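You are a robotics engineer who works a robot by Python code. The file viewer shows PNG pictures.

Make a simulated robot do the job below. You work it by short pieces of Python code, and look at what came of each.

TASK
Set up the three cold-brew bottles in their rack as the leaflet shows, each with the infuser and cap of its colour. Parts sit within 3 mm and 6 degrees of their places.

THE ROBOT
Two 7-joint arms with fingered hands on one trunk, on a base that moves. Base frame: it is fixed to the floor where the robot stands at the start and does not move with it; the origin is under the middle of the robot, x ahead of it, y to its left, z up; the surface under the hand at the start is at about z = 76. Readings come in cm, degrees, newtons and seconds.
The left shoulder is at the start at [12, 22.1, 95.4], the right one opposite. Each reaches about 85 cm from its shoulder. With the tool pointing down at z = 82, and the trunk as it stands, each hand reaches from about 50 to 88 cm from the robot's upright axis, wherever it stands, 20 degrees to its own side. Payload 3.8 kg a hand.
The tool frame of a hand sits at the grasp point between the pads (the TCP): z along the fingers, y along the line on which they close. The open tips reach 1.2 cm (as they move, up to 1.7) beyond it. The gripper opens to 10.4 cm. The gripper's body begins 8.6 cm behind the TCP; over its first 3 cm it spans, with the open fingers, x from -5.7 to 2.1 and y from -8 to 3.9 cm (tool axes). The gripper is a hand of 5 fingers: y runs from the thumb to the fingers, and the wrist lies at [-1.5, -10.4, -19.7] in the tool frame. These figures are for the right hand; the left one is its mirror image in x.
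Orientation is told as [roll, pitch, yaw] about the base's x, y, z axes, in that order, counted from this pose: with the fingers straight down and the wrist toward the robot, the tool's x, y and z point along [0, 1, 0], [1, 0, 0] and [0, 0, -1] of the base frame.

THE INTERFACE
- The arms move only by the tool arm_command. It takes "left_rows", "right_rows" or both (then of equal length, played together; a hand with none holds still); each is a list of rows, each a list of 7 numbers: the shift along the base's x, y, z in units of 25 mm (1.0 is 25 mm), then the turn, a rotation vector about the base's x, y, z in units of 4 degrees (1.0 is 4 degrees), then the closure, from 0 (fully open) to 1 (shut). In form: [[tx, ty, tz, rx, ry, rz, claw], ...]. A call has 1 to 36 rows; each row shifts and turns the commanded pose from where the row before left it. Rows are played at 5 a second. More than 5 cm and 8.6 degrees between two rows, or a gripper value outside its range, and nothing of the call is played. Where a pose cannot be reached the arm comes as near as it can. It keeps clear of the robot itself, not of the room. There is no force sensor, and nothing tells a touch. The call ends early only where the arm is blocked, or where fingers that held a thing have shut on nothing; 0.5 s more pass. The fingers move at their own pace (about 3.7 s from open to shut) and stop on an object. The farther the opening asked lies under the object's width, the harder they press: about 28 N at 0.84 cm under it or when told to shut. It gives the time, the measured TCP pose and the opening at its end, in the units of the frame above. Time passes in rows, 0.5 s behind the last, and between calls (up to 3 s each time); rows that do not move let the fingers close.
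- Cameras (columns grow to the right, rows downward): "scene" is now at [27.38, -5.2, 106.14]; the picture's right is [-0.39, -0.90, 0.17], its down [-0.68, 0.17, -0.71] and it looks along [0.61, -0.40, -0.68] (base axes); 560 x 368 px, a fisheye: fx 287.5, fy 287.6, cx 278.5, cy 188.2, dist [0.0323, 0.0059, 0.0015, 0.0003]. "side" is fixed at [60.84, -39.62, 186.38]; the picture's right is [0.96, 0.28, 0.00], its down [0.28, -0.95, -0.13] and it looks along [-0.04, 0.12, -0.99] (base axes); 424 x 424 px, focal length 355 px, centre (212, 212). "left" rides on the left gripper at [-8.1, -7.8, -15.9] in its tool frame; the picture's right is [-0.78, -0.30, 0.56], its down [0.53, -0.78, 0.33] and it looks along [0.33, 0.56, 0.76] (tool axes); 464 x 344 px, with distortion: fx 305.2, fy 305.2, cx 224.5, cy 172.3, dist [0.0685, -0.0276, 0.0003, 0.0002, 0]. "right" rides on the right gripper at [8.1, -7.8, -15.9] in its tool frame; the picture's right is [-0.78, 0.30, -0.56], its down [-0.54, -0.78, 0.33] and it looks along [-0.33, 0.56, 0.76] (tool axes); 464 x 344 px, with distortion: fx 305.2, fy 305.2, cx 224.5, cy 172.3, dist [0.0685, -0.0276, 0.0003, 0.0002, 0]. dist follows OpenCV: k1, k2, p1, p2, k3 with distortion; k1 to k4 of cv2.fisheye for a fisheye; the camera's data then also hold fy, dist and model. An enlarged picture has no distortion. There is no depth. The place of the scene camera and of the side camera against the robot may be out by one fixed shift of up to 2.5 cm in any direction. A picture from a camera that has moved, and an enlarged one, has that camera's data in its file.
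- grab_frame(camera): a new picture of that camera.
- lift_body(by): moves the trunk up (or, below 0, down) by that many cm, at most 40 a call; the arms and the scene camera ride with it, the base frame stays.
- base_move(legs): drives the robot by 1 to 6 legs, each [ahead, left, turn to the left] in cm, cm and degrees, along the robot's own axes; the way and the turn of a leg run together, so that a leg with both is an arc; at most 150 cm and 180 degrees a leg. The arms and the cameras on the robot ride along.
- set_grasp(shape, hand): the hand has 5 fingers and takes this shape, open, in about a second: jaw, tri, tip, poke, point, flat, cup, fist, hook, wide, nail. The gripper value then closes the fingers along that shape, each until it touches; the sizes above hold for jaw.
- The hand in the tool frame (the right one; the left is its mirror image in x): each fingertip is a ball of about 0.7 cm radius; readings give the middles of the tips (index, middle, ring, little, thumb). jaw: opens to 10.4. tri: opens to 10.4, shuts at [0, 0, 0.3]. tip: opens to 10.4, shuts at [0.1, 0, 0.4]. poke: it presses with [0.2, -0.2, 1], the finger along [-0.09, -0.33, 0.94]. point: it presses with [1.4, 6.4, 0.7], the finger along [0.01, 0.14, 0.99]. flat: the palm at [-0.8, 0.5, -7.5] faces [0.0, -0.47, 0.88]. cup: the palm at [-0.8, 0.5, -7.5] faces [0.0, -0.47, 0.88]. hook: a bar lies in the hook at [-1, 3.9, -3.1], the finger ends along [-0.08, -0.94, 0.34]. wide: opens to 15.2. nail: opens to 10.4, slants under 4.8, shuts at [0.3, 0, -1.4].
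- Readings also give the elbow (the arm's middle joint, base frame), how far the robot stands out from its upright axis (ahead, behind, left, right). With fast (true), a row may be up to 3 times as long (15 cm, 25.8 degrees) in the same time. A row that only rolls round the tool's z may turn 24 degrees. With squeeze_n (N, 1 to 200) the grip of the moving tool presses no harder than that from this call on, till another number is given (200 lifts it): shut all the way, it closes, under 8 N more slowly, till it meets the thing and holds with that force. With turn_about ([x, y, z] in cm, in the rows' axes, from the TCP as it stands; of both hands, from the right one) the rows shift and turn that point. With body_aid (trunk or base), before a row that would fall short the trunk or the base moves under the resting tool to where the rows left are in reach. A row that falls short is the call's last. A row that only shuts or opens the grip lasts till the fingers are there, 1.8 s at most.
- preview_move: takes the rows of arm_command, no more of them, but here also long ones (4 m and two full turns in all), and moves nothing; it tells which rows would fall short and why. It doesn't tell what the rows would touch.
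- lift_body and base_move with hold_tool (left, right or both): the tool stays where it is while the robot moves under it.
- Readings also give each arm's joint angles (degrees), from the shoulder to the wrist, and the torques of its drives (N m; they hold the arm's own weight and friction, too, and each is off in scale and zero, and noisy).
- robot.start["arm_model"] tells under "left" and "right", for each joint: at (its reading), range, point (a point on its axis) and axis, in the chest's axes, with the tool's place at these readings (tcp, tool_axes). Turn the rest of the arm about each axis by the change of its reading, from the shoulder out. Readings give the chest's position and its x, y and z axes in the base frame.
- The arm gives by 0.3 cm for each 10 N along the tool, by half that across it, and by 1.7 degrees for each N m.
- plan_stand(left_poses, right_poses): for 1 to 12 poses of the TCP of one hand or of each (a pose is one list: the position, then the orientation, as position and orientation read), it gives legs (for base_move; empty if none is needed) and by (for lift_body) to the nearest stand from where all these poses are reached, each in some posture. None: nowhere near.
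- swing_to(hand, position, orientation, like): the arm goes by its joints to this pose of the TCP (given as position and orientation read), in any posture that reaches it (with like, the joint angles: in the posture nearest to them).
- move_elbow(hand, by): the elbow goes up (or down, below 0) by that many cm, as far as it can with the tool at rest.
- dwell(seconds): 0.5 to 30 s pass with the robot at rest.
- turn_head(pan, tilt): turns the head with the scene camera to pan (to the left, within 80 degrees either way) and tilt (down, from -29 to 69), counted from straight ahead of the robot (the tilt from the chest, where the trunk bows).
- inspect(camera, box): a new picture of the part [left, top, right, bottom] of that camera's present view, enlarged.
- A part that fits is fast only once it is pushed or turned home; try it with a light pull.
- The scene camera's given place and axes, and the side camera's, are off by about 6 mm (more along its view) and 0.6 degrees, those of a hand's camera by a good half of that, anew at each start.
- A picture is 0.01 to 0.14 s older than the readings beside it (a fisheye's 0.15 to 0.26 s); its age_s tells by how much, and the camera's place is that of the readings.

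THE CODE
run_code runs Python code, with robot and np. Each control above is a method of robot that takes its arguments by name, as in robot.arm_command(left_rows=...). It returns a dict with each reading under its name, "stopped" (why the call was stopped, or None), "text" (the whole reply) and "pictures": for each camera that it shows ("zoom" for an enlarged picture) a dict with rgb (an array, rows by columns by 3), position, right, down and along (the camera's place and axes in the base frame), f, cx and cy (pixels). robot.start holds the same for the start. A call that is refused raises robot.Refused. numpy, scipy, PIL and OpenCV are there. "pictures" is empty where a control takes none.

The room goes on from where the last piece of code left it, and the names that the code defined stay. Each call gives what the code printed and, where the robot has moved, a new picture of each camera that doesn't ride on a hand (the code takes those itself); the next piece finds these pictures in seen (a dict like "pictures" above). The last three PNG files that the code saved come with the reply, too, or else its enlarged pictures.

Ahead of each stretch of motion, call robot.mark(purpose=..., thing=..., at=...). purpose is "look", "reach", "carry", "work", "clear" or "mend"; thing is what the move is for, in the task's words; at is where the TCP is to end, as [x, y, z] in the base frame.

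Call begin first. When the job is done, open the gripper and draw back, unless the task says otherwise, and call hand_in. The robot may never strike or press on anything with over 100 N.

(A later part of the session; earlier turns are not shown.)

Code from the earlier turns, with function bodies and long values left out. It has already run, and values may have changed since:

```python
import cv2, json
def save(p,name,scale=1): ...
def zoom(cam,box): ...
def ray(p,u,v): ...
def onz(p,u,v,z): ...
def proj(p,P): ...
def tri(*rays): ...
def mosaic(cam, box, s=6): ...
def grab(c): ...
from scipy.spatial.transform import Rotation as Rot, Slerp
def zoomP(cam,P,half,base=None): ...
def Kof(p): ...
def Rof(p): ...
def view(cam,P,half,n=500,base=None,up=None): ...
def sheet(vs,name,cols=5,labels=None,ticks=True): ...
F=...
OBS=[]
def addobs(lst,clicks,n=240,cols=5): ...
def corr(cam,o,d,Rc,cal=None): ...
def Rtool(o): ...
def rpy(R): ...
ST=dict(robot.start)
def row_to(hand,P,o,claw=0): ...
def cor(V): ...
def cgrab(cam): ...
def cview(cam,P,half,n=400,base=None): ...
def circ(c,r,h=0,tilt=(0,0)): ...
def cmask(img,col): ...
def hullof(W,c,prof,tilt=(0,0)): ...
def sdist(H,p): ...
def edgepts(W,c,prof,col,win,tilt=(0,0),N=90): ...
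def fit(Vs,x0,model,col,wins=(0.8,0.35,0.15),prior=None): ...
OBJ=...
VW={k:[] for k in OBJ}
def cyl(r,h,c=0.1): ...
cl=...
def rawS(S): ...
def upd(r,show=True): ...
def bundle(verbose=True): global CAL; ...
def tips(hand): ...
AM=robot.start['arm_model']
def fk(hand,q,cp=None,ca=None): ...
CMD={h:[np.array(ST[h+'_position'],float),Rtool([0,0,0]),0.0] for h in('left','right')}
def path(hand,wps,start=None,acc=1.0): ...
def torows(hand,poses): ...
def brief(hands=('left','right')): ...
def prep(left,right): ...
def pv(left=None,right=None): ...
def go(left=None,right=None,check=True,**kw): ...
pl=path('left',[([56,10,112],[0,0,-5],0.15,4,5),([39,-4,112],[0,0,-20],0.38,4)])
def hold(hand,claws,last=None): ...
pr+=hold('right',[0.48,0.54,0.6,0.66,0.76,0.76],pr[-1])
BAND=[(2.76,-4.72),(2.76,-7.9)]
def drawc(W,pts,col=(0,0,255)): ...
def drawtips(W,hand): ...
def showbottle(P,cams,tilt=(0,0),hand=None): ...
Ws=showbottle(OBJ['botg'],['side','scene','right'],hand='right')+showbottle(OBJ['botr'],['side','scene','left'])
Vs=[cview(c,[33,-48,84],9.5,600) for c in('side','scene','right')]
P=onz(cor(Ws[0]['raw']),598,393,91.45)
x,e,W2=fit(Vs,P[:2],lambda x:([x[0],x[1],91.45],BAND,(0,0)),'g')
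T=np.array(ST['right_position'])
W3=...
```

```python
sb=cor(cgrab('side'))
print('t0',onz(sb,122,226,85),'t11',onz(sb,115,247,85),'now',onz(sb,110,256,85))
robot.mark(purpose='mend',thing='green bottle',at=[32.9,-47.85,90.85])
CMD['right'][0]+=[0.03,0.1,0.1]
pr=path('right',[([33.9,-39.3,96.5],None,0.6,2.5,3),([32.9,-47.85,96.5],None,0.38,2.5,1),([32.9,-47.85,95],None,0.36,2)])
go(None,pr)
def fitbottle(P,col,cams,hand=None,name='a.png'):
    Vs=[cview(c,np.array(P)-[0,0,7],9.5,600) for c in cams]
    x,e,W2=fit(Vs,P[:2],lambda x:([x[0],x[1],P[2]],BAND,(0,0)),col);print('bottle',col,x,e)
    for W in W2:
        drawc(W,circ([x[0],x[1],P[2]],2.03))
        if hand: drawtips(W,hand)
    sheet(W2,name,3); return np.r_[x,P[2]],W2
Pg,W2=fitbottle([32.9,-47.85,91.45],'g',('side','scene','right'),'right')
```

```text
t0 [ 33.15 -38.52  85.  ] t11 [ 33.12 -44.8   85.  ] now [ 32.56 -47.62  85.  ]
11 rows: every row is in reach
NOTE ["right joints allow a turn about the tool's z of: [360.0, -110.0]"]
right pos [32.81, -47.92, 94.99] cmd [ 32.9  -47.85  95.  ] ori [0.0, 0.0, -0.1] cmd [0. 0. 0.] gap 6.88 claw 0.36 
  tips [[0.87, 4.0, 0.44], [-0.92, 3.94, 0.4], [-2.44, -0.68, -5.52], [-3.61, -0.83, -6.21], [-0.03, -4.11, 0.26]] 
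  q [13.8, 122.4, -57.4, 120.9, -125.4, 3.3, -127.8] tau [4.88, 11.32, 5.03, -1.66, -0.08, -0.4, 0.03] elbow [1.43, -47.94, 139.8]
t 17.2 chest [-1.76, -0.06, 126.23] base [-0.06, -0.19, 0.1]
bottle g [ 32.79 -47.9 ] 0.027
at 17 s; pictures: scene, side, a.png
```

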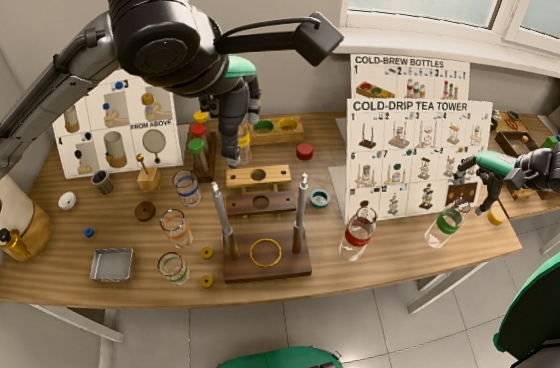

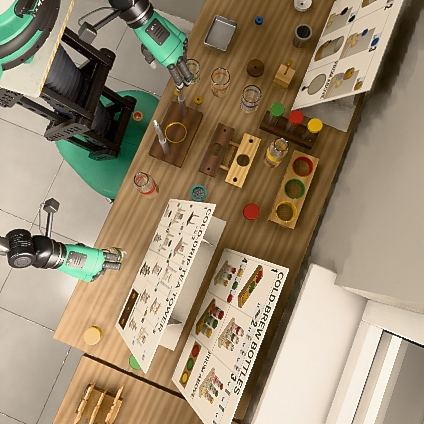

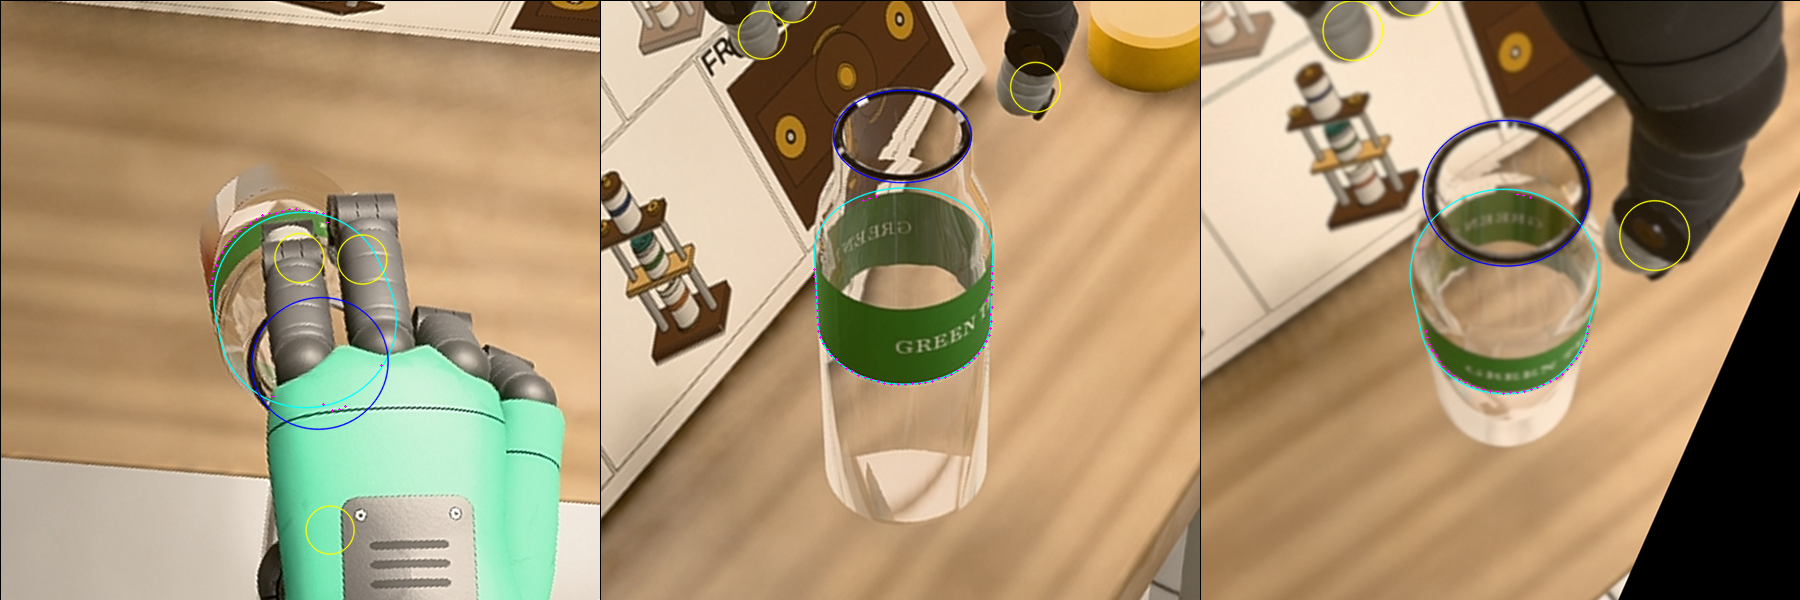

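```python
robot.mark(purpose='reach',thing='green bottle',at=[32.8,-47.85,90.85])
pr=path('right',[([32.8,-47.85,90.85],None,0.42,1.5)])
pr+=hold('right',[0.5,0.58,0.66,0.76],pr[-1])
go(None,pr,squeeze_n=16)
Pg,W2=fitbottle([32.8,-47.9,91.45],'g',('side','scene','right'),'right')
```

```text
9 rows: every row is in reach
NOTE ["right joints allow a turn about the tool's z of: [350.0, 0.0]"]
right pos [32.88, -47.98, 90.59] cmd [ 32.8  -47.85  90.85] ori [0.0, 0.1, -0.1] cmd [0. 0. 0.] gap 3.6 claw 0.76 
  tips [[0.92, 2.52, 0.32], [-0.9, 2.59, 0.28], [-2.53, -0.63, -6.33], [-3.59, -0.68, -6.78], [-0.04, -2.34, 0.23]] 
  q [23.7, 112.5, -67.0, 117.3, -133.3, 8.0, -127.7] tau [4.45, 12.24, 6.26, -0.68, -0.08, -0.55, 0.07] elbow [0.04, -50.29, 134.91]
t 20.7 chest [-1.77, -0.05, 126.23] base [-0.06, -0.19, 0.1]
bottle g [ 33.01 -47.95] 0.029
at 21 s; pictures: scene, side, a.png
```

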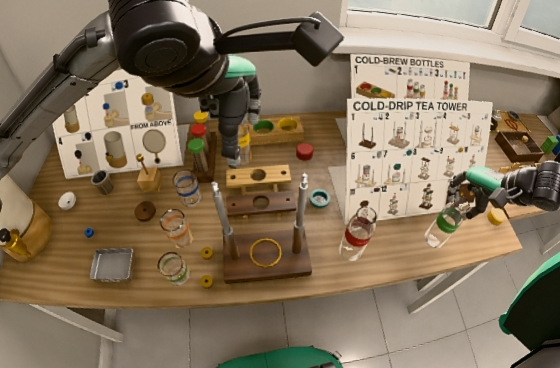

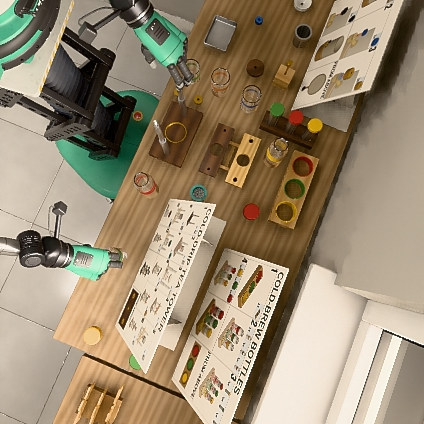

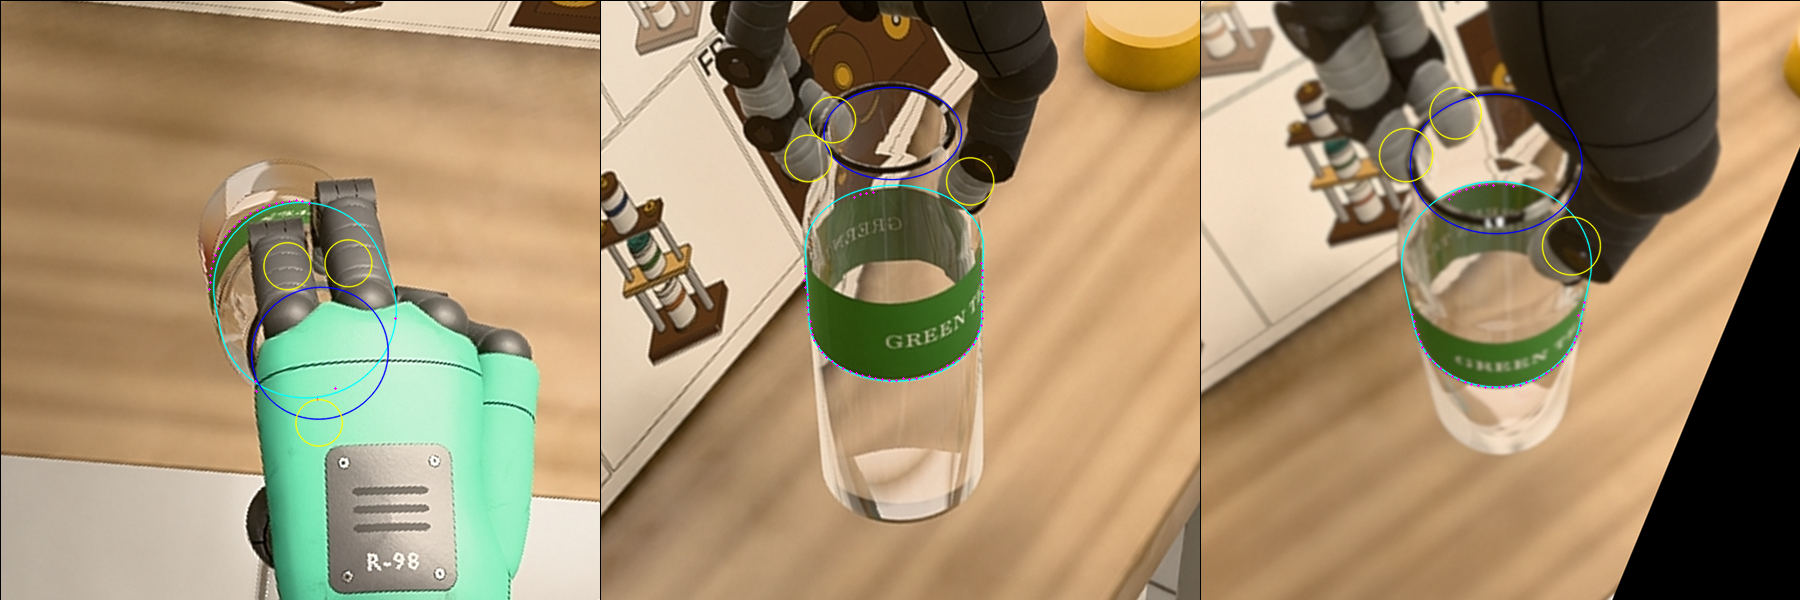

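```python
robot.mark(purpose='reach',thing='red bottle',at=[35.85,-25.0,90.85])
pr=path('right',[([33.2,-48.5,94],None,None,0.8)])
pl=path('left',[([35.8,-25.0,111],[0,0,-27],None,4,5),([35.8,-25.0,95],None,0.37,3)])
go(pl,pr)
Pr,W2=fitbottle(OBJ['botr'],'r',('side','scene','left'),'left')
def inhand(hand,P): return Rtool(ST[hand+'_orientation']).T@(np.array(P)-np.array(ST[hand+'_position']))
T=np.array(ST['right_position'])
sheet(showbottle(T+[0.2,0,0.9],['side','scene','right'],hand='right'),'b.png',3)
```

```text
14 rows: every row is in reach
NOTE ["left joints allow a turn about the tool's z of: [110.0, -30.0]", "right joints allow a turn about the tool's z of: [360.0, -120.0]"]
left pos [35.89, -24.96, 95.04] cmd [ 35.8 -25.   95. ] ori [-0.2, 0.2, -26.9] cmd [  0.   0. -27.] gap 6.63 claw 0.37 
  tips [[-0.87, 3.91, 0.4], [0.98, 3.99, 0.43], [2.45, -0.74, -5.55], [3.59, -0.79, -6.22], [-0.06, -4.1, 0.31]] 
  q [70.4, -10.3, -91.8, 85.9, 33.3, -78.3, 73.0] tau [12.85, -3.49, 7.48, 2.15, -0.77, 0.07, 0.19] elbow [28.38, 14.05, 115.3]
right pos [33.13, -48.52, 93.92] cmd [ 33.2 -48.5  94. ] ori [0.0, 0.0, -0.1] cmd [0. 0. 0.] gap 3.57 claw 0.76 
  tips [[0.92, 2.36, 0.33], [-0.83, 2.62, 0.4], [-2.49, -0.41, -6.57], [-3.68, -0.52, -7.12], [-0.08, -2.3, 0.19]] 
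  q [12.8, 120.4, -57.3, 118.6, -125.5, 2.9, -128.6] tau [4.66, 12.92, 5.95, -1.65, 0.05, -0.62, 0.07] elbow [1.64, -48.77, 138.76]
t 24.0 chest [-1.73, 0.03, 126.26] base [-0.06, -0.19, 0.1]
bottle r [ 35.81 -25.08] 0.032
at 24 s; pictures: scene, side, a.png, b.png
```

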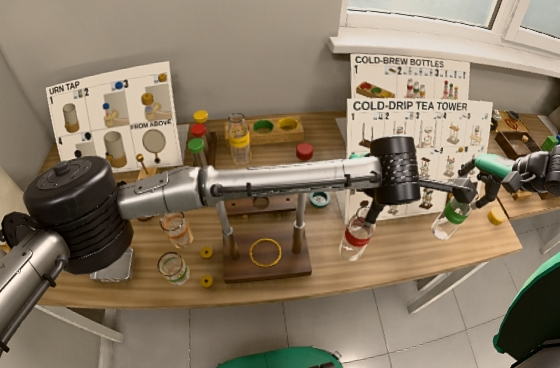

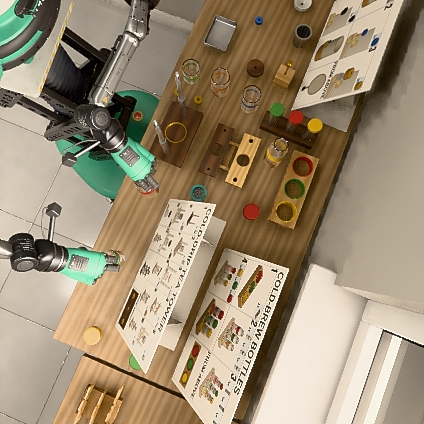

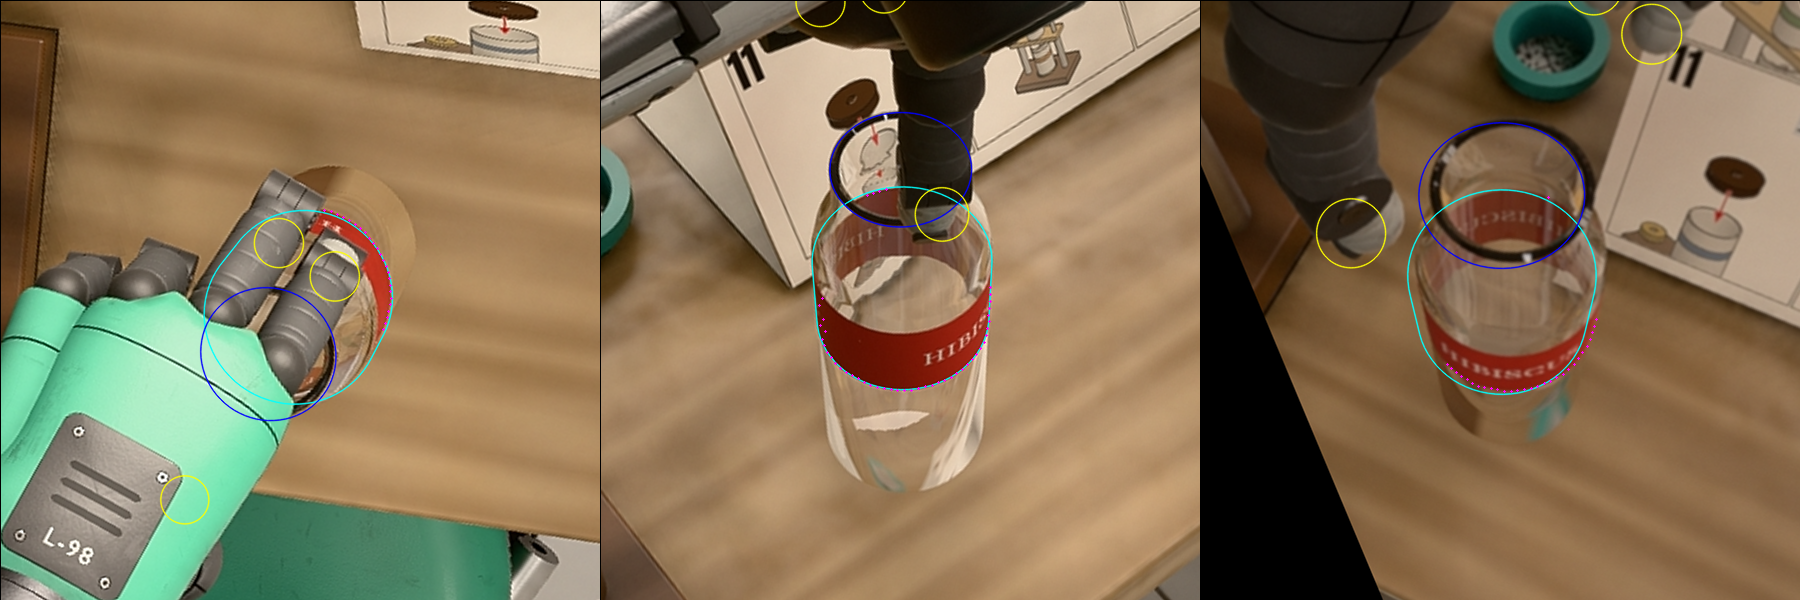

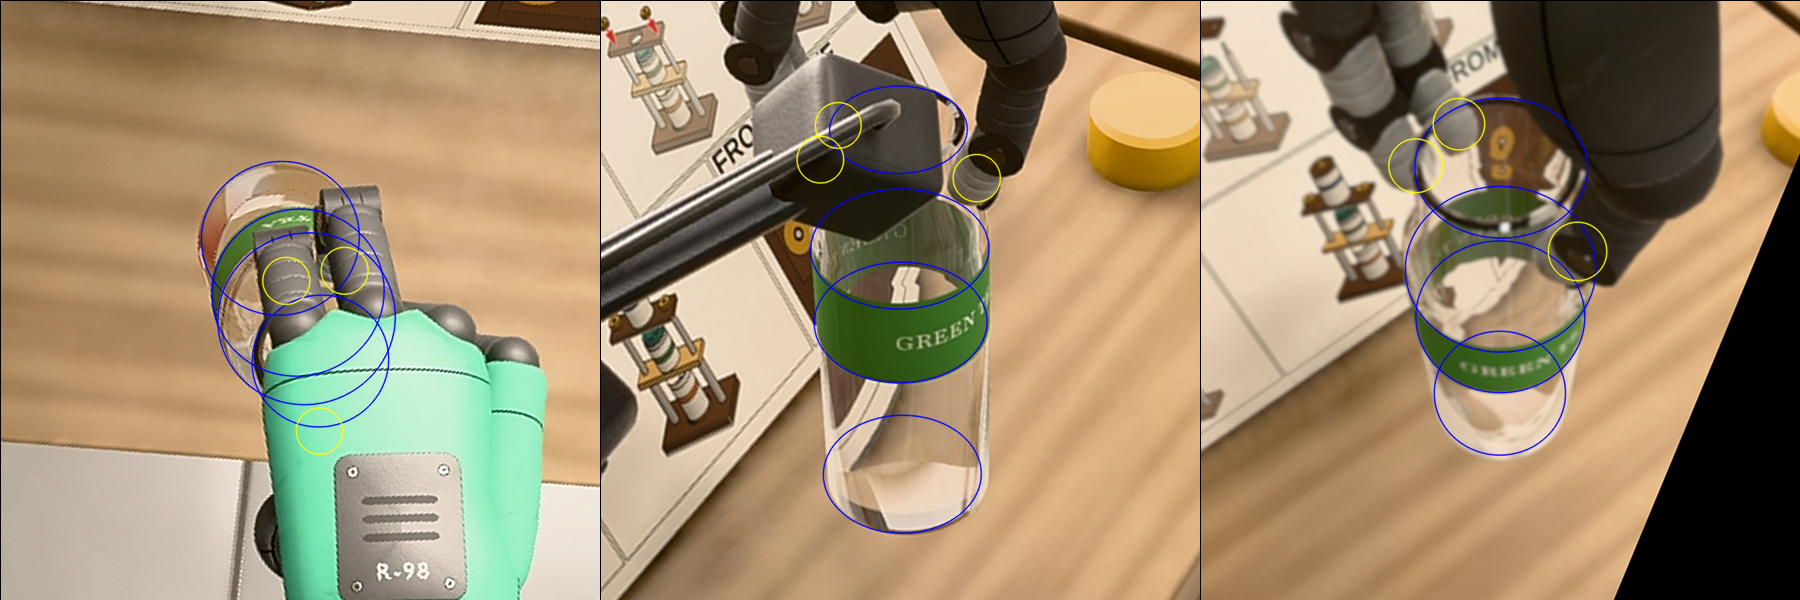

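```python
PROF={'ring':[(3.25,0),(3.25,-0.15)],'inf':cyl(2.04,1.15),'cap':cyl(2.47,2.5,0.22),'bot':BAND}
def autoobs(key,V,prof=None,col=None):
    prof=prof or PROF[key[:4] if key.startswith('ring') else key[:3]]; col=col or key[4 if key.startswith('ring') else 3]
    W=cor(V); P=np.array(F[key],float)
    x,e,Ws=fit([V],[0,0],lambda x:(P+x[0]*W['right']+x[1]*W['down'],prof,(0,0)),col,wins=(0.6,0.25,0.12))
    u=proj(W,P+x[0]*W['right']+x[1]*W['down'])[0]; o,d=ray(V,*u)
    OBS.append((key,V['cam'],o,d,V['Rc'])); print(key,V['cam'],x,e); return Ws[0]
def addrim(key,V,u,v,r=2.03):
    W=cor(V); c=proj(W,circ(F[key],r)); off=proj(W,F[key])[0]-(c.min(0)+c.max(0))/2
    o,d=ray(V,u+off[0],v+off[1]); OBS.append((key,V['cam'],o,d,V['Rc']))
F.update({'ringr':[79.6,-5.15,79.9],'ringg':[78.95,-12.7,79.9],'ringy':[78.3,-20.24,79.9],'infg':[66.8,6.7,88.2],'infr':[72.7,5.95,88.2],'infy':[78.65,5.2,88.2],'capr':[68.25,-22.86,78.55]})
for k in cl:
    F[k]=OBJ[k]
    for V,c in zip(VW[k],cl[k]):
        if c: addrim(k,V,*c)
addrim('botr',W2[2]['raw'],311.5,191); addrim('botr',W2[1]['raw'],301,169.5); addrim('botr',Ws[3]['raw'],267,352)
import io,contextlib
with contextlib.redirect_stdout(io.StringIO()):
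    for k in['ringr','ringg','ringy','infg','infr','infy','capr']:
        for V in VW[k]:
            if not(k=='ringr' and V['cam']=='scene'): autoobs(k,V)
b=cgrab('scene'); out=[autoobs(k,cview('scene',F[k],4.5,300,b)) for k in['ringg','ringy','infg','infy']]
sheet(out,'a.png',4)
bundle()
```

```text
ringg scene [0.01 0.01] 0.009
ringy scene [0.04 0.01] 0.02
infg scene [0.   0.04] 0.015
infy scene [0.05 0.03] 0.011
side [-0.46 -0.06  0.09 -0.1   0.31 -0.25] [0.31 0.28 0.29 0.11 0.13 0.09]
scene [-0.16 -0.23  1.05  0.29 -0.2   0.49] [0.29 0.21 0.16 0.08 0.08 0.07]
left [-0.08  0.21 -0.2  -0.14 -0.22 -0.01] [0.18 0.18 0.27 0.13 0.14 0.1 ]
right [ 0.2   0.29  0.4  -0.05 -0.08 -0.25] [0.19 0.17 0.28 0.1  0.1  0.09]
shift [-0.58 -0.48  0.99] [0.25 0.33 0.34]
rackBR [ 81.77 -24.83  79.82] [0.26 0.2  0.29]
rackBL [83.82 -1.39 79.82] [0.26 0.19 0.29]
lph [61.21 -8.05 78.49] [0.22 0.18 0.29]
leafTL [ 57.59 -27.61 102.58] [0.22 0.19 0.27]
[('left', array([-0.01,  0.03, -0.  ])), ('left', array([ 0.02, -0.01,  0.  ])), ('right', array([-0.  , -0.01, -0.  ])), ('scene', array([ 0.01, -0.  ,  0.01])), ('scene', array([0.01, 0.03, 0.01])), ('scene', array([-0.02, -0.03, -0.01]))]
rms 0.02780774454721442 [('rackFL', 'scene', 0.18), ('lleaf', 'side', 0.11), ('rackFR', 'scene', 0.07), ('leafTL', 'scene', 0.05), ('lleaf', 'scene', 0.05)]
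at 24 s; pictures: a.png
```

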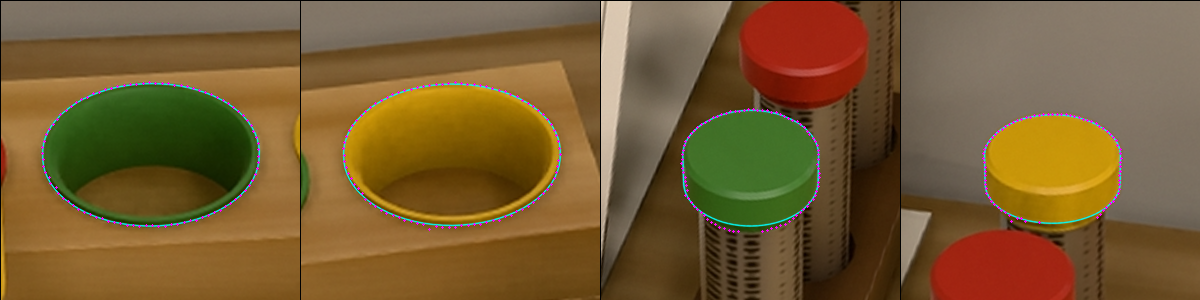

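```python
P=F['botr']; print(P)
assert np.linalg.norm(P-[35.85,-25.02,91.45])<0.4
tgt=np.array([P[0],P[1],P[2]-0.7])-Rtool([0,0,-27])[:,1]*0.15-[0.05,0.03,0]
pl=path('left',[(tgt,None,0.42,1.5)])
pl+=hold('left',[0.5,0.58,0.66,0.76],pl[-1])
go(pl,None,squeeze_n=16)
Pr,W2=fitbottle(P,'r',('side','scene','left'),'left')
```

```text
[ 35.67 -25.2   91.58]
9 rows: every row is in reach
NOTE ["left joints allow a turn about the tool's z of: [110.0, -20.0]"]
left pos [35.52, -25.17, 90.94] cmd [ 35.48 -25.17  90.88] ori [-0.2, 0.2, -26.9] cmd [  0.   0. -27.] gap 3.5 claw 0.76 
  tips [[-0.82, 2.64, 0.39], [0.88, 2.5, 0.26], [2.5, -0.71, -6.33], [3.64, -0.73, -6.79], [0.04, -2.41, 0.36]] 
  q [63.9, -10.6, -93.0, 82.8, 27.1, -75.9, 72.3] tau [12.07, -4.9, 7.62, 2.34, -0.79, 0.11, 0.14] elbow [26.93, 13.85, 112.67]
t 27.4 chest [-1.79, -0.09, 126.35] base [-0.06, -0.19, 0.1]
bottle r [ 35.7  -25.26] 0.019
at 27 s; pictures: scene, side, a.png
```

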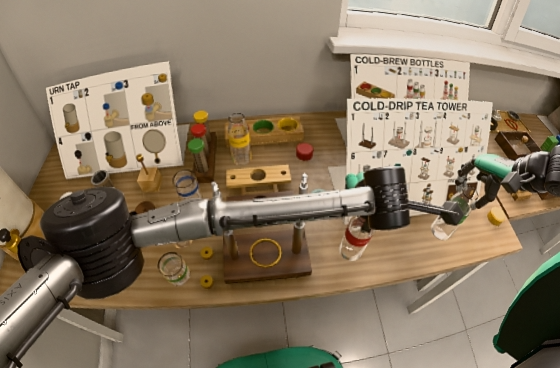

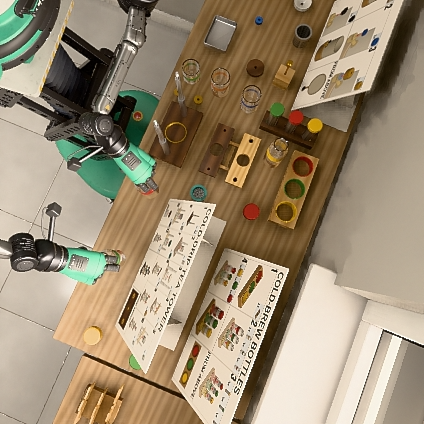

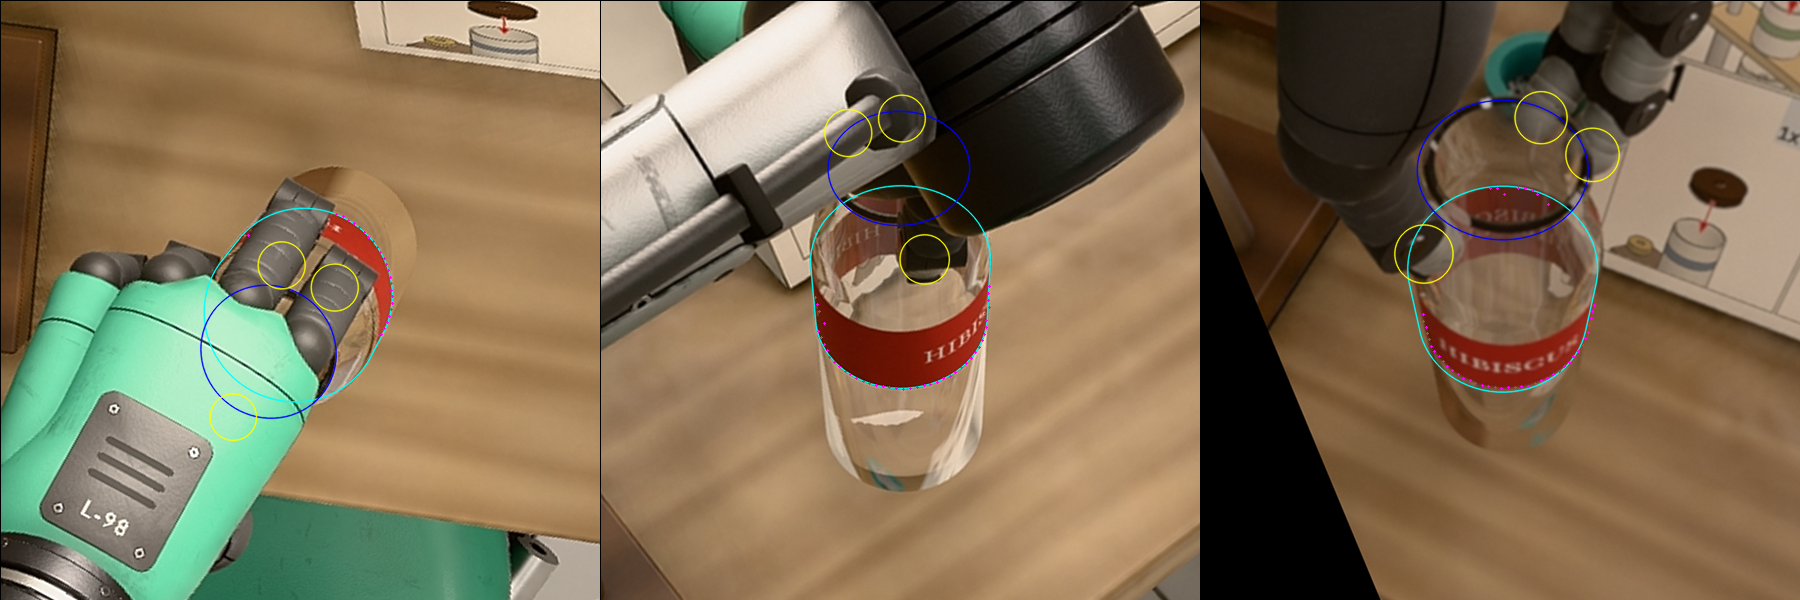

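```python
robot.mark(purpose='carry',thing='red and green bottles',at=[79.5,-5.2,91.4])
p=CMD['left'][0]
pl=path('left',[(p+[0,0,2],None,None,1.0),([38,-24.5,111],None,None,3,6),([50,-17,112],[0,0,-20],None,3.2,6),([58.5,10,112],[0,0,-6],None,3.2)],acc=0.7)
pr=path('right',[([35,-47,120.5],None,None,2.2,6),([44,-28,120.5],[0,0,12],None,2.4)],acc=0.7)
go(pl,pr)
```

```text
25 rows: right hand would fall short: row 8, 9, 10, 11, 12, 13, 14, 15, 17, 21 (row 8: joint 2, 5 at its end (1 is at the shoulder); short by 0.4 cm and 0.0 degrees; another posture of the arm reaches the last pose; with body_aid the robot looks for a place from which the rows are in reach)
Traceback (most recent call last):
  File "code22", line 6, in <module>
    go(pl,pr)
    ~~^^^^^^^
  File "code13", line 58, in go
    if check and not pv(left,right): raise Exception('preview short')
                                     ^^^^^^^^^^^^^^^^^^^^^^^^^^^^^^^^
Exception: preview short
at 27 s; pictures: scene, side
```

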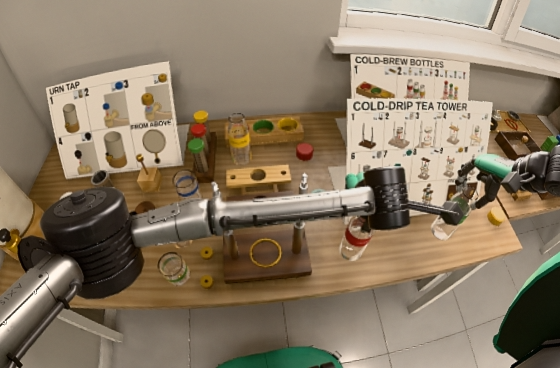

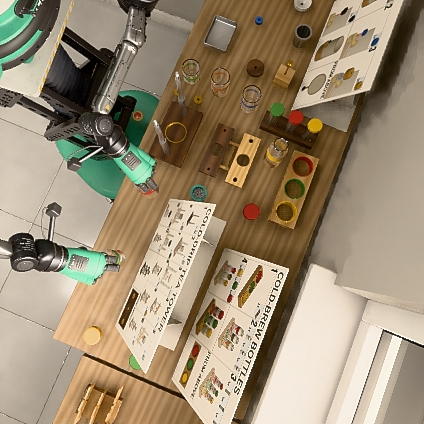

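```python
def simq(hand,poses,q=None,cp=None,ca=None):
    q=np.array(ST[hand+'_joint angles'] if q is None else q,float); rg=np.array(AM[hand]['range']); out=[]
    for P,R,_ in poses:
        for it in range(12):
            p,Rt=fk(hand,q,cp,ca); e=np.r_[(P-p[7])/30,Rot.from_matrix(R@Rt.T).as_rotvec()]
            if np.linalg.norm(e)<1e-3: break
            J=np.zeros((6,7))
            for i in range(7):
                q2=q.copy();q2[i]+=0.1;p2,R2=fk(hand,q2,cp,ca);J[:,i]=np.r_[(p2[7]-p[7])/30,Rot.from_matrix(R2@Rt.T).as_rotvec()]/np.radians(.1)
            dq=np.degrees(J.T@np.linalg.solve(J@J.T+1e-3*np.eye(6),e)); dq*=min(1,4/abs(dq).max()); q=np.clip(q+dq,rg[:,0],rg[:,1])
        out.append(np.r_[q,fk(hand,q,cp,ca)[0][3]])
    return np.array(out)
print(simq('right',pr)[::3].round())
cands={'a':[([34.5,-45,101],None,None,1.2,4),([42,-33,112],[0,0,5],None,2,5),([45,-28,120.5],[0,0,12],None,2.4)],
'b':[([38,-46,104],None,None,1.4,4),([44,-40,118],[0,0,0],None,2,5),([46,-28,120.5],[0,0,10],None,2.4)],
'c':[([35,-45,100],[0,0,-12],None,1.2,4),([42,-38,116],[0,0,-12],None,2,5),([46,-28,120.5],[0,0,5],None,2.4)]}
for k,w in cands.items():
    q=path('right',w,acc=0.7); print(k); pv(pl,q); print(simq('right',q)[::4].round())
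print(simq('left',pl)[::4].round())
```

```text
[[  13.  121.  -57.  119. -125.    3. -128.    1.  -49.  139.]
 [   3.  134.  -50.  122. -120.   -5. -123.    4.  -45.  145.]
 [  -0.  147.  -48.  124. -126.  -16. -106.    5.  -40.  149.]
 [   5.  147.  -46.  124. -146.  -22.  -80.    3.  -40.  150.]
 [  13.  147.  -42.  121. -164.  -29.  -55.    0.  -40.  150.]
 [  13.  147.  -32.  120. -164.  -32.  -45.    0.  -39.  150.]
 [   9.  147.  -22.  121. -164.  -30.  -39.    2.  -39.  150.]
 [   5.  147.  -13.  119. -164.  -28.  -33.    4.  -39.  150.]]
a
25 rows: every row is in reach
[[  13.  121.  -57.  119. -125.    4. -128.    1.  -49.  139.]
 [   8.  130.  -50.  124. -120.    2. -126.    2.  -46.  143.]
 [   1.  143.  -39.  129. -113.   -2. -119.    5.  -41.  148.]
 [  -4.  147.  -28.  130. -123.   -8.  -93.    7.  -39.  150.]
 [  -2.  147.  -19.  126. -146.  -16.  -58.    7.  -39.  150.]
 [   2.  147.  -11.  117. -164.  -27.  -32.    5.  -39.  150.]]
b
25 rows: every row is in reach
[[  12.  121.  -56.  119. -125.    3. -128.    2.  -49.  139.]
 [   1.  133.  -45.  121. -118.   -2. -124.    5.  -45.  144.]
 [  -7.  147.  -39.  121. -118.  -11. -109.    8.  -40.  149.]
 [  -5.  147.  -33.  120. -143.  -16.  -74.    8.  -39.  149.]
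 [  -1.  147.  -25.  117. -164.  -22.  -41.    6.  -39.  150.]
 [  -0.  147.  -14.  116. -164.  -26.  -32.    6.  -39.  150.]]
c
25 rows: every row is in reach
[[  14.  120.  -57.  119. -125.    5. -128.    1.  -49.  139.]
 [  22.  122.  -55.  126. -124.   17. -122.   -1.  -48.  140.]
 [  21.  127.  -44.  130. -112.   25. -122.   -1.  -47.  142.]
 [  20.  129.  -29.  129.  -94.   34. -130.   -1.  -46.  143.]
 [  14.  127.  -10.  124.  -83.   44. -135.    1.  -46.  144.]
 [   1.  128.   10.  119.  -74.   46. -144.    6.  -45.  145.]]
[[ 64. -11. -93.  83.  27. -76.  72.  27.  14. 113.]
 [ 68. -10. -88.  87.  32. -82.  70.  28.  14. 115.]
 [ 78. -11. -76.  88.  40. -90.  64.  30.  14. 120.]
 [ 81.  -3. -70.  82.  44. -88.  55.  31.  18. 122.]
 [ 79.  12. -66.  89.  46. -88.  51.  31.  25. 121.]
 [ 77.  27. -62.  93.  49. -86.  47.  29.  33. 120.]
 [ 76.  33. -60.  92.  50. -85.  43.  28.  36. 120.]]
at 27 s; pictures: scene, side
```

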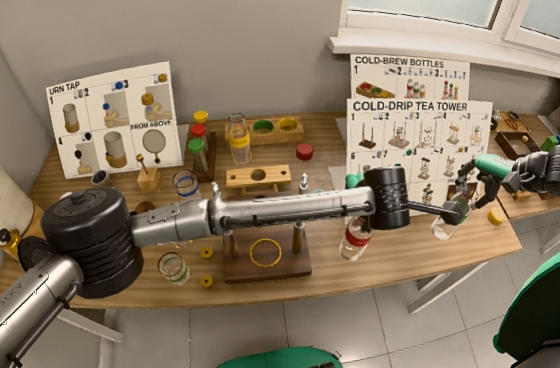

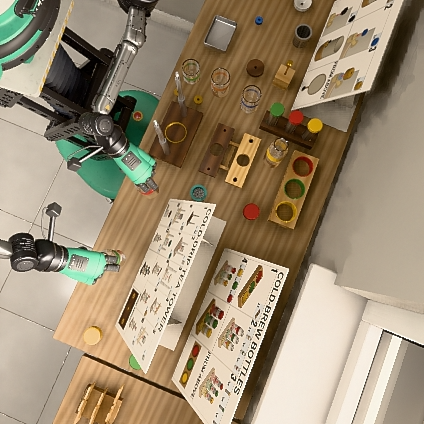

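```python
def Rz(a): return Rot.from_euler('z',a,degrees=True).as_matrix()
B=np.array([12.85,-9,0]);cp2=B+Rz(-6)@np.array(ST['chest position']);ca2=np.array(ST['chest axes'])@Rz(-6).T
def after(pose): return [B+Rz(-6)@pose[0],Rz(-6)@pose[1],pose[2]]
for w in [cands['c'],[([34.5,-44,98],[0,0,-15],None,1.2,3),([40,-36,108],[0,0,-20],None,2,5),([46,-28,120.5],[0,0,0],None,2.4)]]:
    q=path('right',w,acc=0.7); s=simq('right',q); print(s[-1].round())
    q2=path('right',[([66,-20,120],[0,0,10],None,3,6),([78.8,-12.8,108],[0,0,12],None,3,5),([78.8,-12.8,91.3],None,None,3)],after(q[-1]))
    print(simq('right',q2,s[-1][:7],cp2,ca2)[::3].round())
```

```text
[  -2.  129.   13.  118.  -72.   46. -145.    6.  -45.  145.]
[[  -2.  130.   14.  117.  -72.   46. -145.   15.  -54.  145.]
 [ -13.  139.   24.  114.  -69.   42. -141.   19.  -50.  147.]
 [ -26.  147.   37.  106.  -70.   42. -136.   25.  -47.  148.]
 [ -49.  147.   60.   94.  -84.   53. -132.   32.  -47.  141.]
 [ -66.  147.   73.   81.  -96.   56. -133.   36.  -47.  135.]
 [ -66.  147.   69.   72.  -97.   49. -134.   36.  -47.  135.]
 [ -66.  147.   61.   72. -102.   39. -125.   36.  -48.  134.]
 [ -66.  147.   54.   73. -109.   32. -115.   36.  -48.  134.]]
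[  59.   61.  -25.  118. -116.  100. -143.   16.  -47.  120.]
[[  60.   60.  -26.  118. -116.  101. -143.   25.  -57.  120.]
 [  66.   49.  -34.  115. -121.  103. -142.   30.  -54.  119.]
 [  72.   35.  -42.  106. -126.  102. -142.   35.  -49.  120.]
 [  76.   23.  -48.   94. -131.   96. -145.   39.  -44.  120.]
 [  76.   14.  -53.   78. -135.   85. -149.   40.  -39.  120.]
 [  76.    4.  -56.   57. -138.   72. -155.   41.  -34.  119.]
 [  70.    2.  -59.   50. -141.   62. -155.   40.  -33.  116.]
 [  66.   -1.  -61.   42. -143.   53. -156.   40.  -31.  114.]]
at 27 s; pictures: none, as the robot has not moved
```

```python
pr=path('right',[([34.5,-44.3,98.5],[0,0,-15],None,1.2,3),([40,-36.5,110],[0,0,-18],None,1.8,5),([46,-28,120.5],[0,0,2],None,2.2)],acc=0.7)
print(simq('right',pr)[::4].round())
def campos(h,pose): return pose[0]+pose[1]@np.array([9 if h=='right' else -9,-8.5,-17])
D,n=prep(pl,pr); print('camera gap',min(np.linalg.norm(campos('left',a)-campos('right',b)) for a,b in zip(D['left'],D['right'])))
go(pl,pr)
```

```text
[[  15.  120.  -58.  119. -126.    5. -128.    1.  -49.  139.]
 [  27.  119.  -61.  126. -129.   19. -120.   -1.  -49.  138.]
 [  31.  119.  -53.  133. -125.   34. -113.   -2.  -49.  138.]
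 [  31.  115.  -39.  134. -114.   47. -116.   -1.  -49.  137.]
 [  26.  103.  -18.  131. -107.   65. -122.    2.  -51.  133.]
 [  49.   66.  -18.  122. -116.   97. -141.   13.  -48.  119.]]
camera gap 7.015029562916672
25 rows: every row is in reach
NOTE ["left joints allow a turn about the tool's z of: [100.0, -110.0]", "right joints allow a turn about the tool's z of: [150.0, -20.0]"]
left pos [58.68, 10.04, 111.99] cmd [ 58.5  10.  112. ] ori [0.0, 0.2, -6.1] cmd [ 0.  0. -6.] gap 3.48 claw 0.76 
  tips [[-0.94, 2.65, 0.44], [0.85, 2.5, 0.37], [2.51, -0.4, -6.69], [3.67, -0.58, -7.08], [-0.03, -2.3, 0.27]] 
  q [93.7, 37.0, -83.1, 91.5, 63.4, -73.3, 50.7] tau [17.35, -0.62, 9.44, -0.57, -0.66, 0.5, 0.16] elbow [27.09, 37.47, 127.26]
right pos [45.93, -28.18, 120.56] cmd [ 46.  -28.  120.5] ori [-0.3, -0.3, 1.7] cmd [0. 0. 2.] gap 3.48 claw 0.76 
  tips [[0.97, 2.43, 0.35], [-0.89, 2.57, 0.38], [-2.49, -0.41, -6.57], [-3.68, -0.52, -7.12], [0.03, -2.38, 0.22]] 
  q [57.2, 61.0, -23.2, 118.6, -115.1, 99.8, -144.8] tau [12.13, 4.15, 7.19, 0.74, -0.44, -0.68, 0.11] elbow [16.14, -46.97, 119.88]
t 33.4 chest [-1.8, -0.04, 126.42] base [-0.06, -0.19, 0.1]
at 33 s; pictures: scene, side
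```

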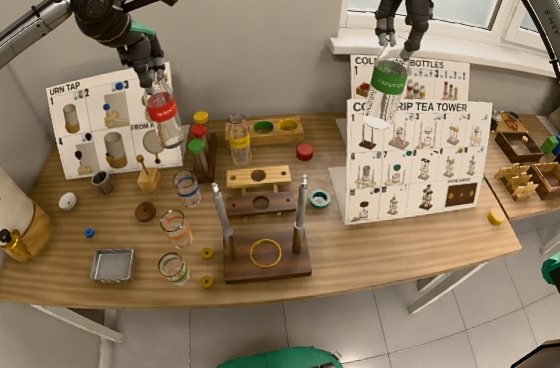

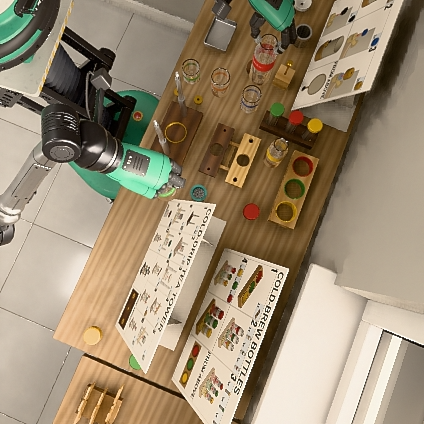

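```python
def heldbottle(hand,col,cams):
    T=np.array(ST[hand+'_position']); R=Rtool(ST[hand+'_orientation']); P0=T+R@[0,0.25,-0.8]
    Vs=[cview(c,P0-[0,0,7],9.5,600) for c in cams]
    x,e,Ws=fit(Vs,list(P0)+[0,0],lambda x:(x[:3],BAND,x[3:5]),col,prior=[.2,.2,.05,.005,.005])
    for W in Ws:
        for r_,h in [(2.03,0),(2.7,-15.15)]: drawc(W,circ(x[:3],r_,h,x[3:5]))
    bot=circ(x[:3],0,-15.3,x[3:5])[0]
    print(hand,col,'top',x[:3],'tilt',x[3:5],'bottom',bot,'in hand',inhand(hand,x[:3]),inhand(hand,bot),e)
    return x,Ws
xl,Wl=heldbottle('left','r',['side','scene','left']); xr,Wr=heldbottle('right','g',['side','scene','right'])
sheet(Wl+Wr,'a.png',3)
```

```text
left r top [ 59.14  10.17 112.51] tilt [2.22 1.96] bottom [58.54  9.64 97.23] in hand [ 0.18  0.44 -0.52] [-0.41 -0.04 14.76] 0.021
right g top [ 46.06 -28.03 121.4 ] tilt [0.32 1.04] bottom [ 45.98 -28.31 106.11] in hand [ 0.14  0.14 -0.84] [-0.06 -0.03 14.46] 0.016
at 33 s; pictures: a.png
```

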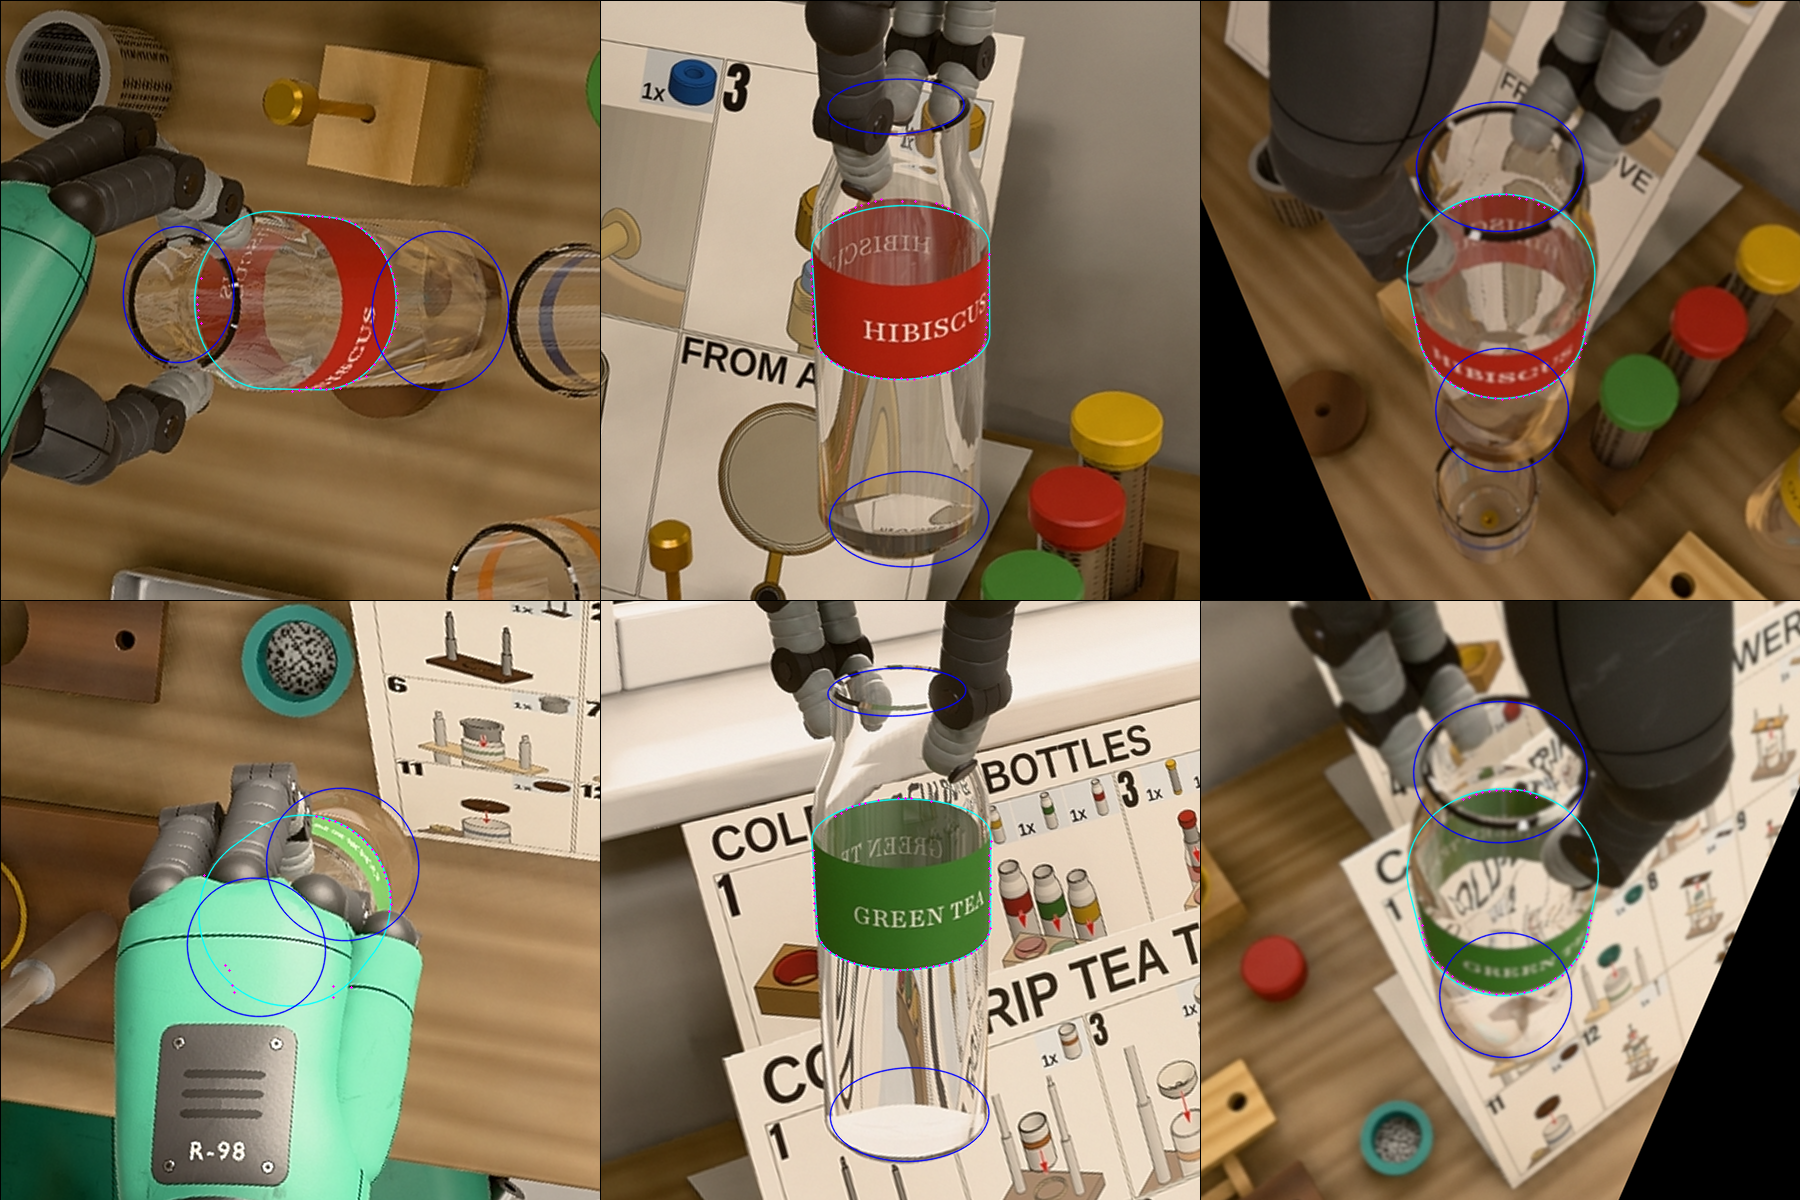

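```python
robot.mark(purpose='carry',thing='red and green bottles',at=[79.5,-5.2,91.4])
old={k:ST[k] for k in ST}
r=upd(robot.base_move(legs=[[13.3,-8.3,-6]]))
```

```text
time: 39.3
left_position: [71.23, -3.7, 112.04]
left_orientation: [0.0, 0.1, -11.7]
left_finger_gap: 3.46
left_shape: tri
left_fingertips: [[-0.8, 2.61, 0.43], [0.85, 2.5, 0.37], [2.51, -0.4, -6.69], [3.67, -0.58, -7.08], [0.03, -2.33, 0.23]]
left_joint angles: [93.7, 37.1, -83.1, 91.5, 63.4, -73.4, 50.7]
left_joint torques: [17.16, -0.02, 9.7, -0.67, -0.65, 0.5, 0.17]
left_elbow: [42.55, 26.49, 127.43]
right_position: [54.77, -40.44, 120.46]
right_orientation: [0.1, 0.1, -3.6]
right_finger_gap: 3.51
right_shape: tri
right_fingertips: [[0.97, 2.43, 0.35], [-0.99, 2.47, 0.25], [-2.49, -0.41, -6.57], [-3.68, -0.52, -7.12], [0.03, -2.38, 0.22]]
right_joint angles: [57.3, 60.9, -23.1, 118.5, -114.8, 99.8, -144.9]
right_joint torques: [11.7, 4.71, 7.02, 0.9, -0.53, -0.77, 0.06]
right_elbow: [23.33, -56.31, 119.75]
trunk travel left (down, up): [-33.5, 12.1]
robot x, y, heading: [11.75, -8.48, -5.2]
stands out: [65.0, 36.8, 44.4, 55.0]
chest position: [9.98, -7.94, 126.49]
chest axes: [[0.9946, -0.0959, -0.0406], [0.0959, 0.9954, 0.0001], [0.0404, -0.004, 0.9992]]
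head pan, tilt: [-12.1, 50.0]
stopped in leg 1: the robot was blocked (the scanner: something stands in the base's way); the commanded pose is now the measured one
at 39 s; pictures: scene, side
```

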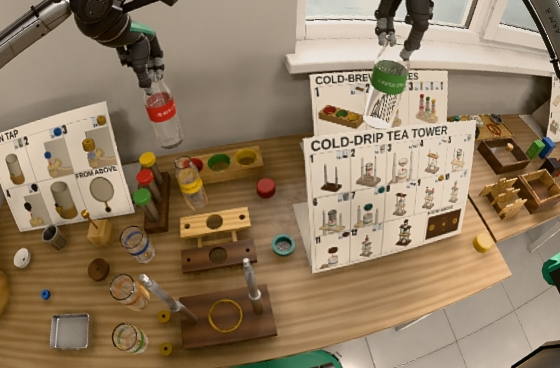

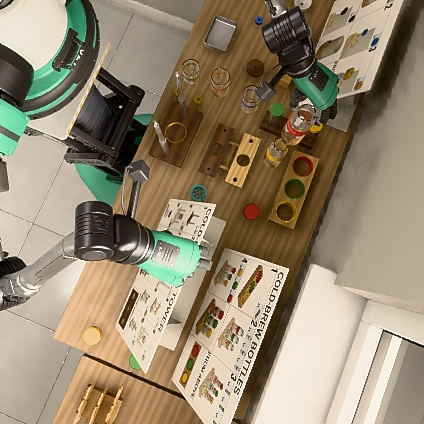

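```python
for h in('left','right'): CMD[h]=[np.array(ST[h+'_position'],float),Rtool(ST[h+'_orientation']),CMD[h][2]]
def offs(key,V):
    prof=PROF[key[:4] if key.startswith('ring') else key[:3]]; col=key[4 if key.startswith('ring') else 3]
    W=cor(V); P=np.array(F[key],float)
    x,e,Ws=fit([V],[0,0],lambda x:(P+x[0]*W['right']+x[1]*W['down'],prof,(0,0)),col,wins=(0.8,0.3,0.12))
    print(key,V['cam'],x,e); return Ws[0]
out=[];lab=[]
for cam,ks in [('side',['ringr','ringg','ringy','capr']),('scene',['ringg','ringy','capr','infg','infy']),('left',['ringr','ringg','infy']),('right',['ringy','ringg','capr'])]:
    b=cgrab(cam)
    for k in ks:
        V=cview(cam,F[k],4.5,300,b)
        if V is not None: out.append(offs(k,V));lab.append(k+cam)
sheet(out,'a.png',5,lab)
for k in ['ringr','ringg','ringy','boty','infg','infr','infy','capr']: print(k,F[k])
save(zoom('side',[60,50,220,210]),'b.png',2)
```

```text
ringr side [ 0.   -0.01] 0.007
ringg side [0.02 0.  ] 0.008
ringy side [ 0. -0.] 0.009
capr side [-0.01 -0.  ] 0.027
ringg scene [ 0.03 -0.03] 0.01
ringy scene [ 0.03 -0.06] 0.015
capr scene [ 0.03 -0.05] 0.019
infg scene [ 0.03 -0.03] 0.013
infy scene [ 0.03 -0.03] 0.017
ringr left [ 0.01 -0.18] 0.007
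ringg left [-0.03 -0.18] 0.007
infy left [0.06 0.17] 0.0
ringy right [0.21 0.19] 0.011
capr right [0.22 0.17] 0.012
ringr [79.5  -5.18 80.03]
ringg [ 78.85 -12.73  80.02]
ringy [ 78.18 -20.29  80.03]
boty [70.01 -4.66 91.62]
infg [66.56  6.64 88.36]
infr [72.49  5.88 88.39]
infy [78.44  5.13 88.37]
capr [ 68.12 -22.93  78.67]
at 39 s; pictures: a.png, b.png
```

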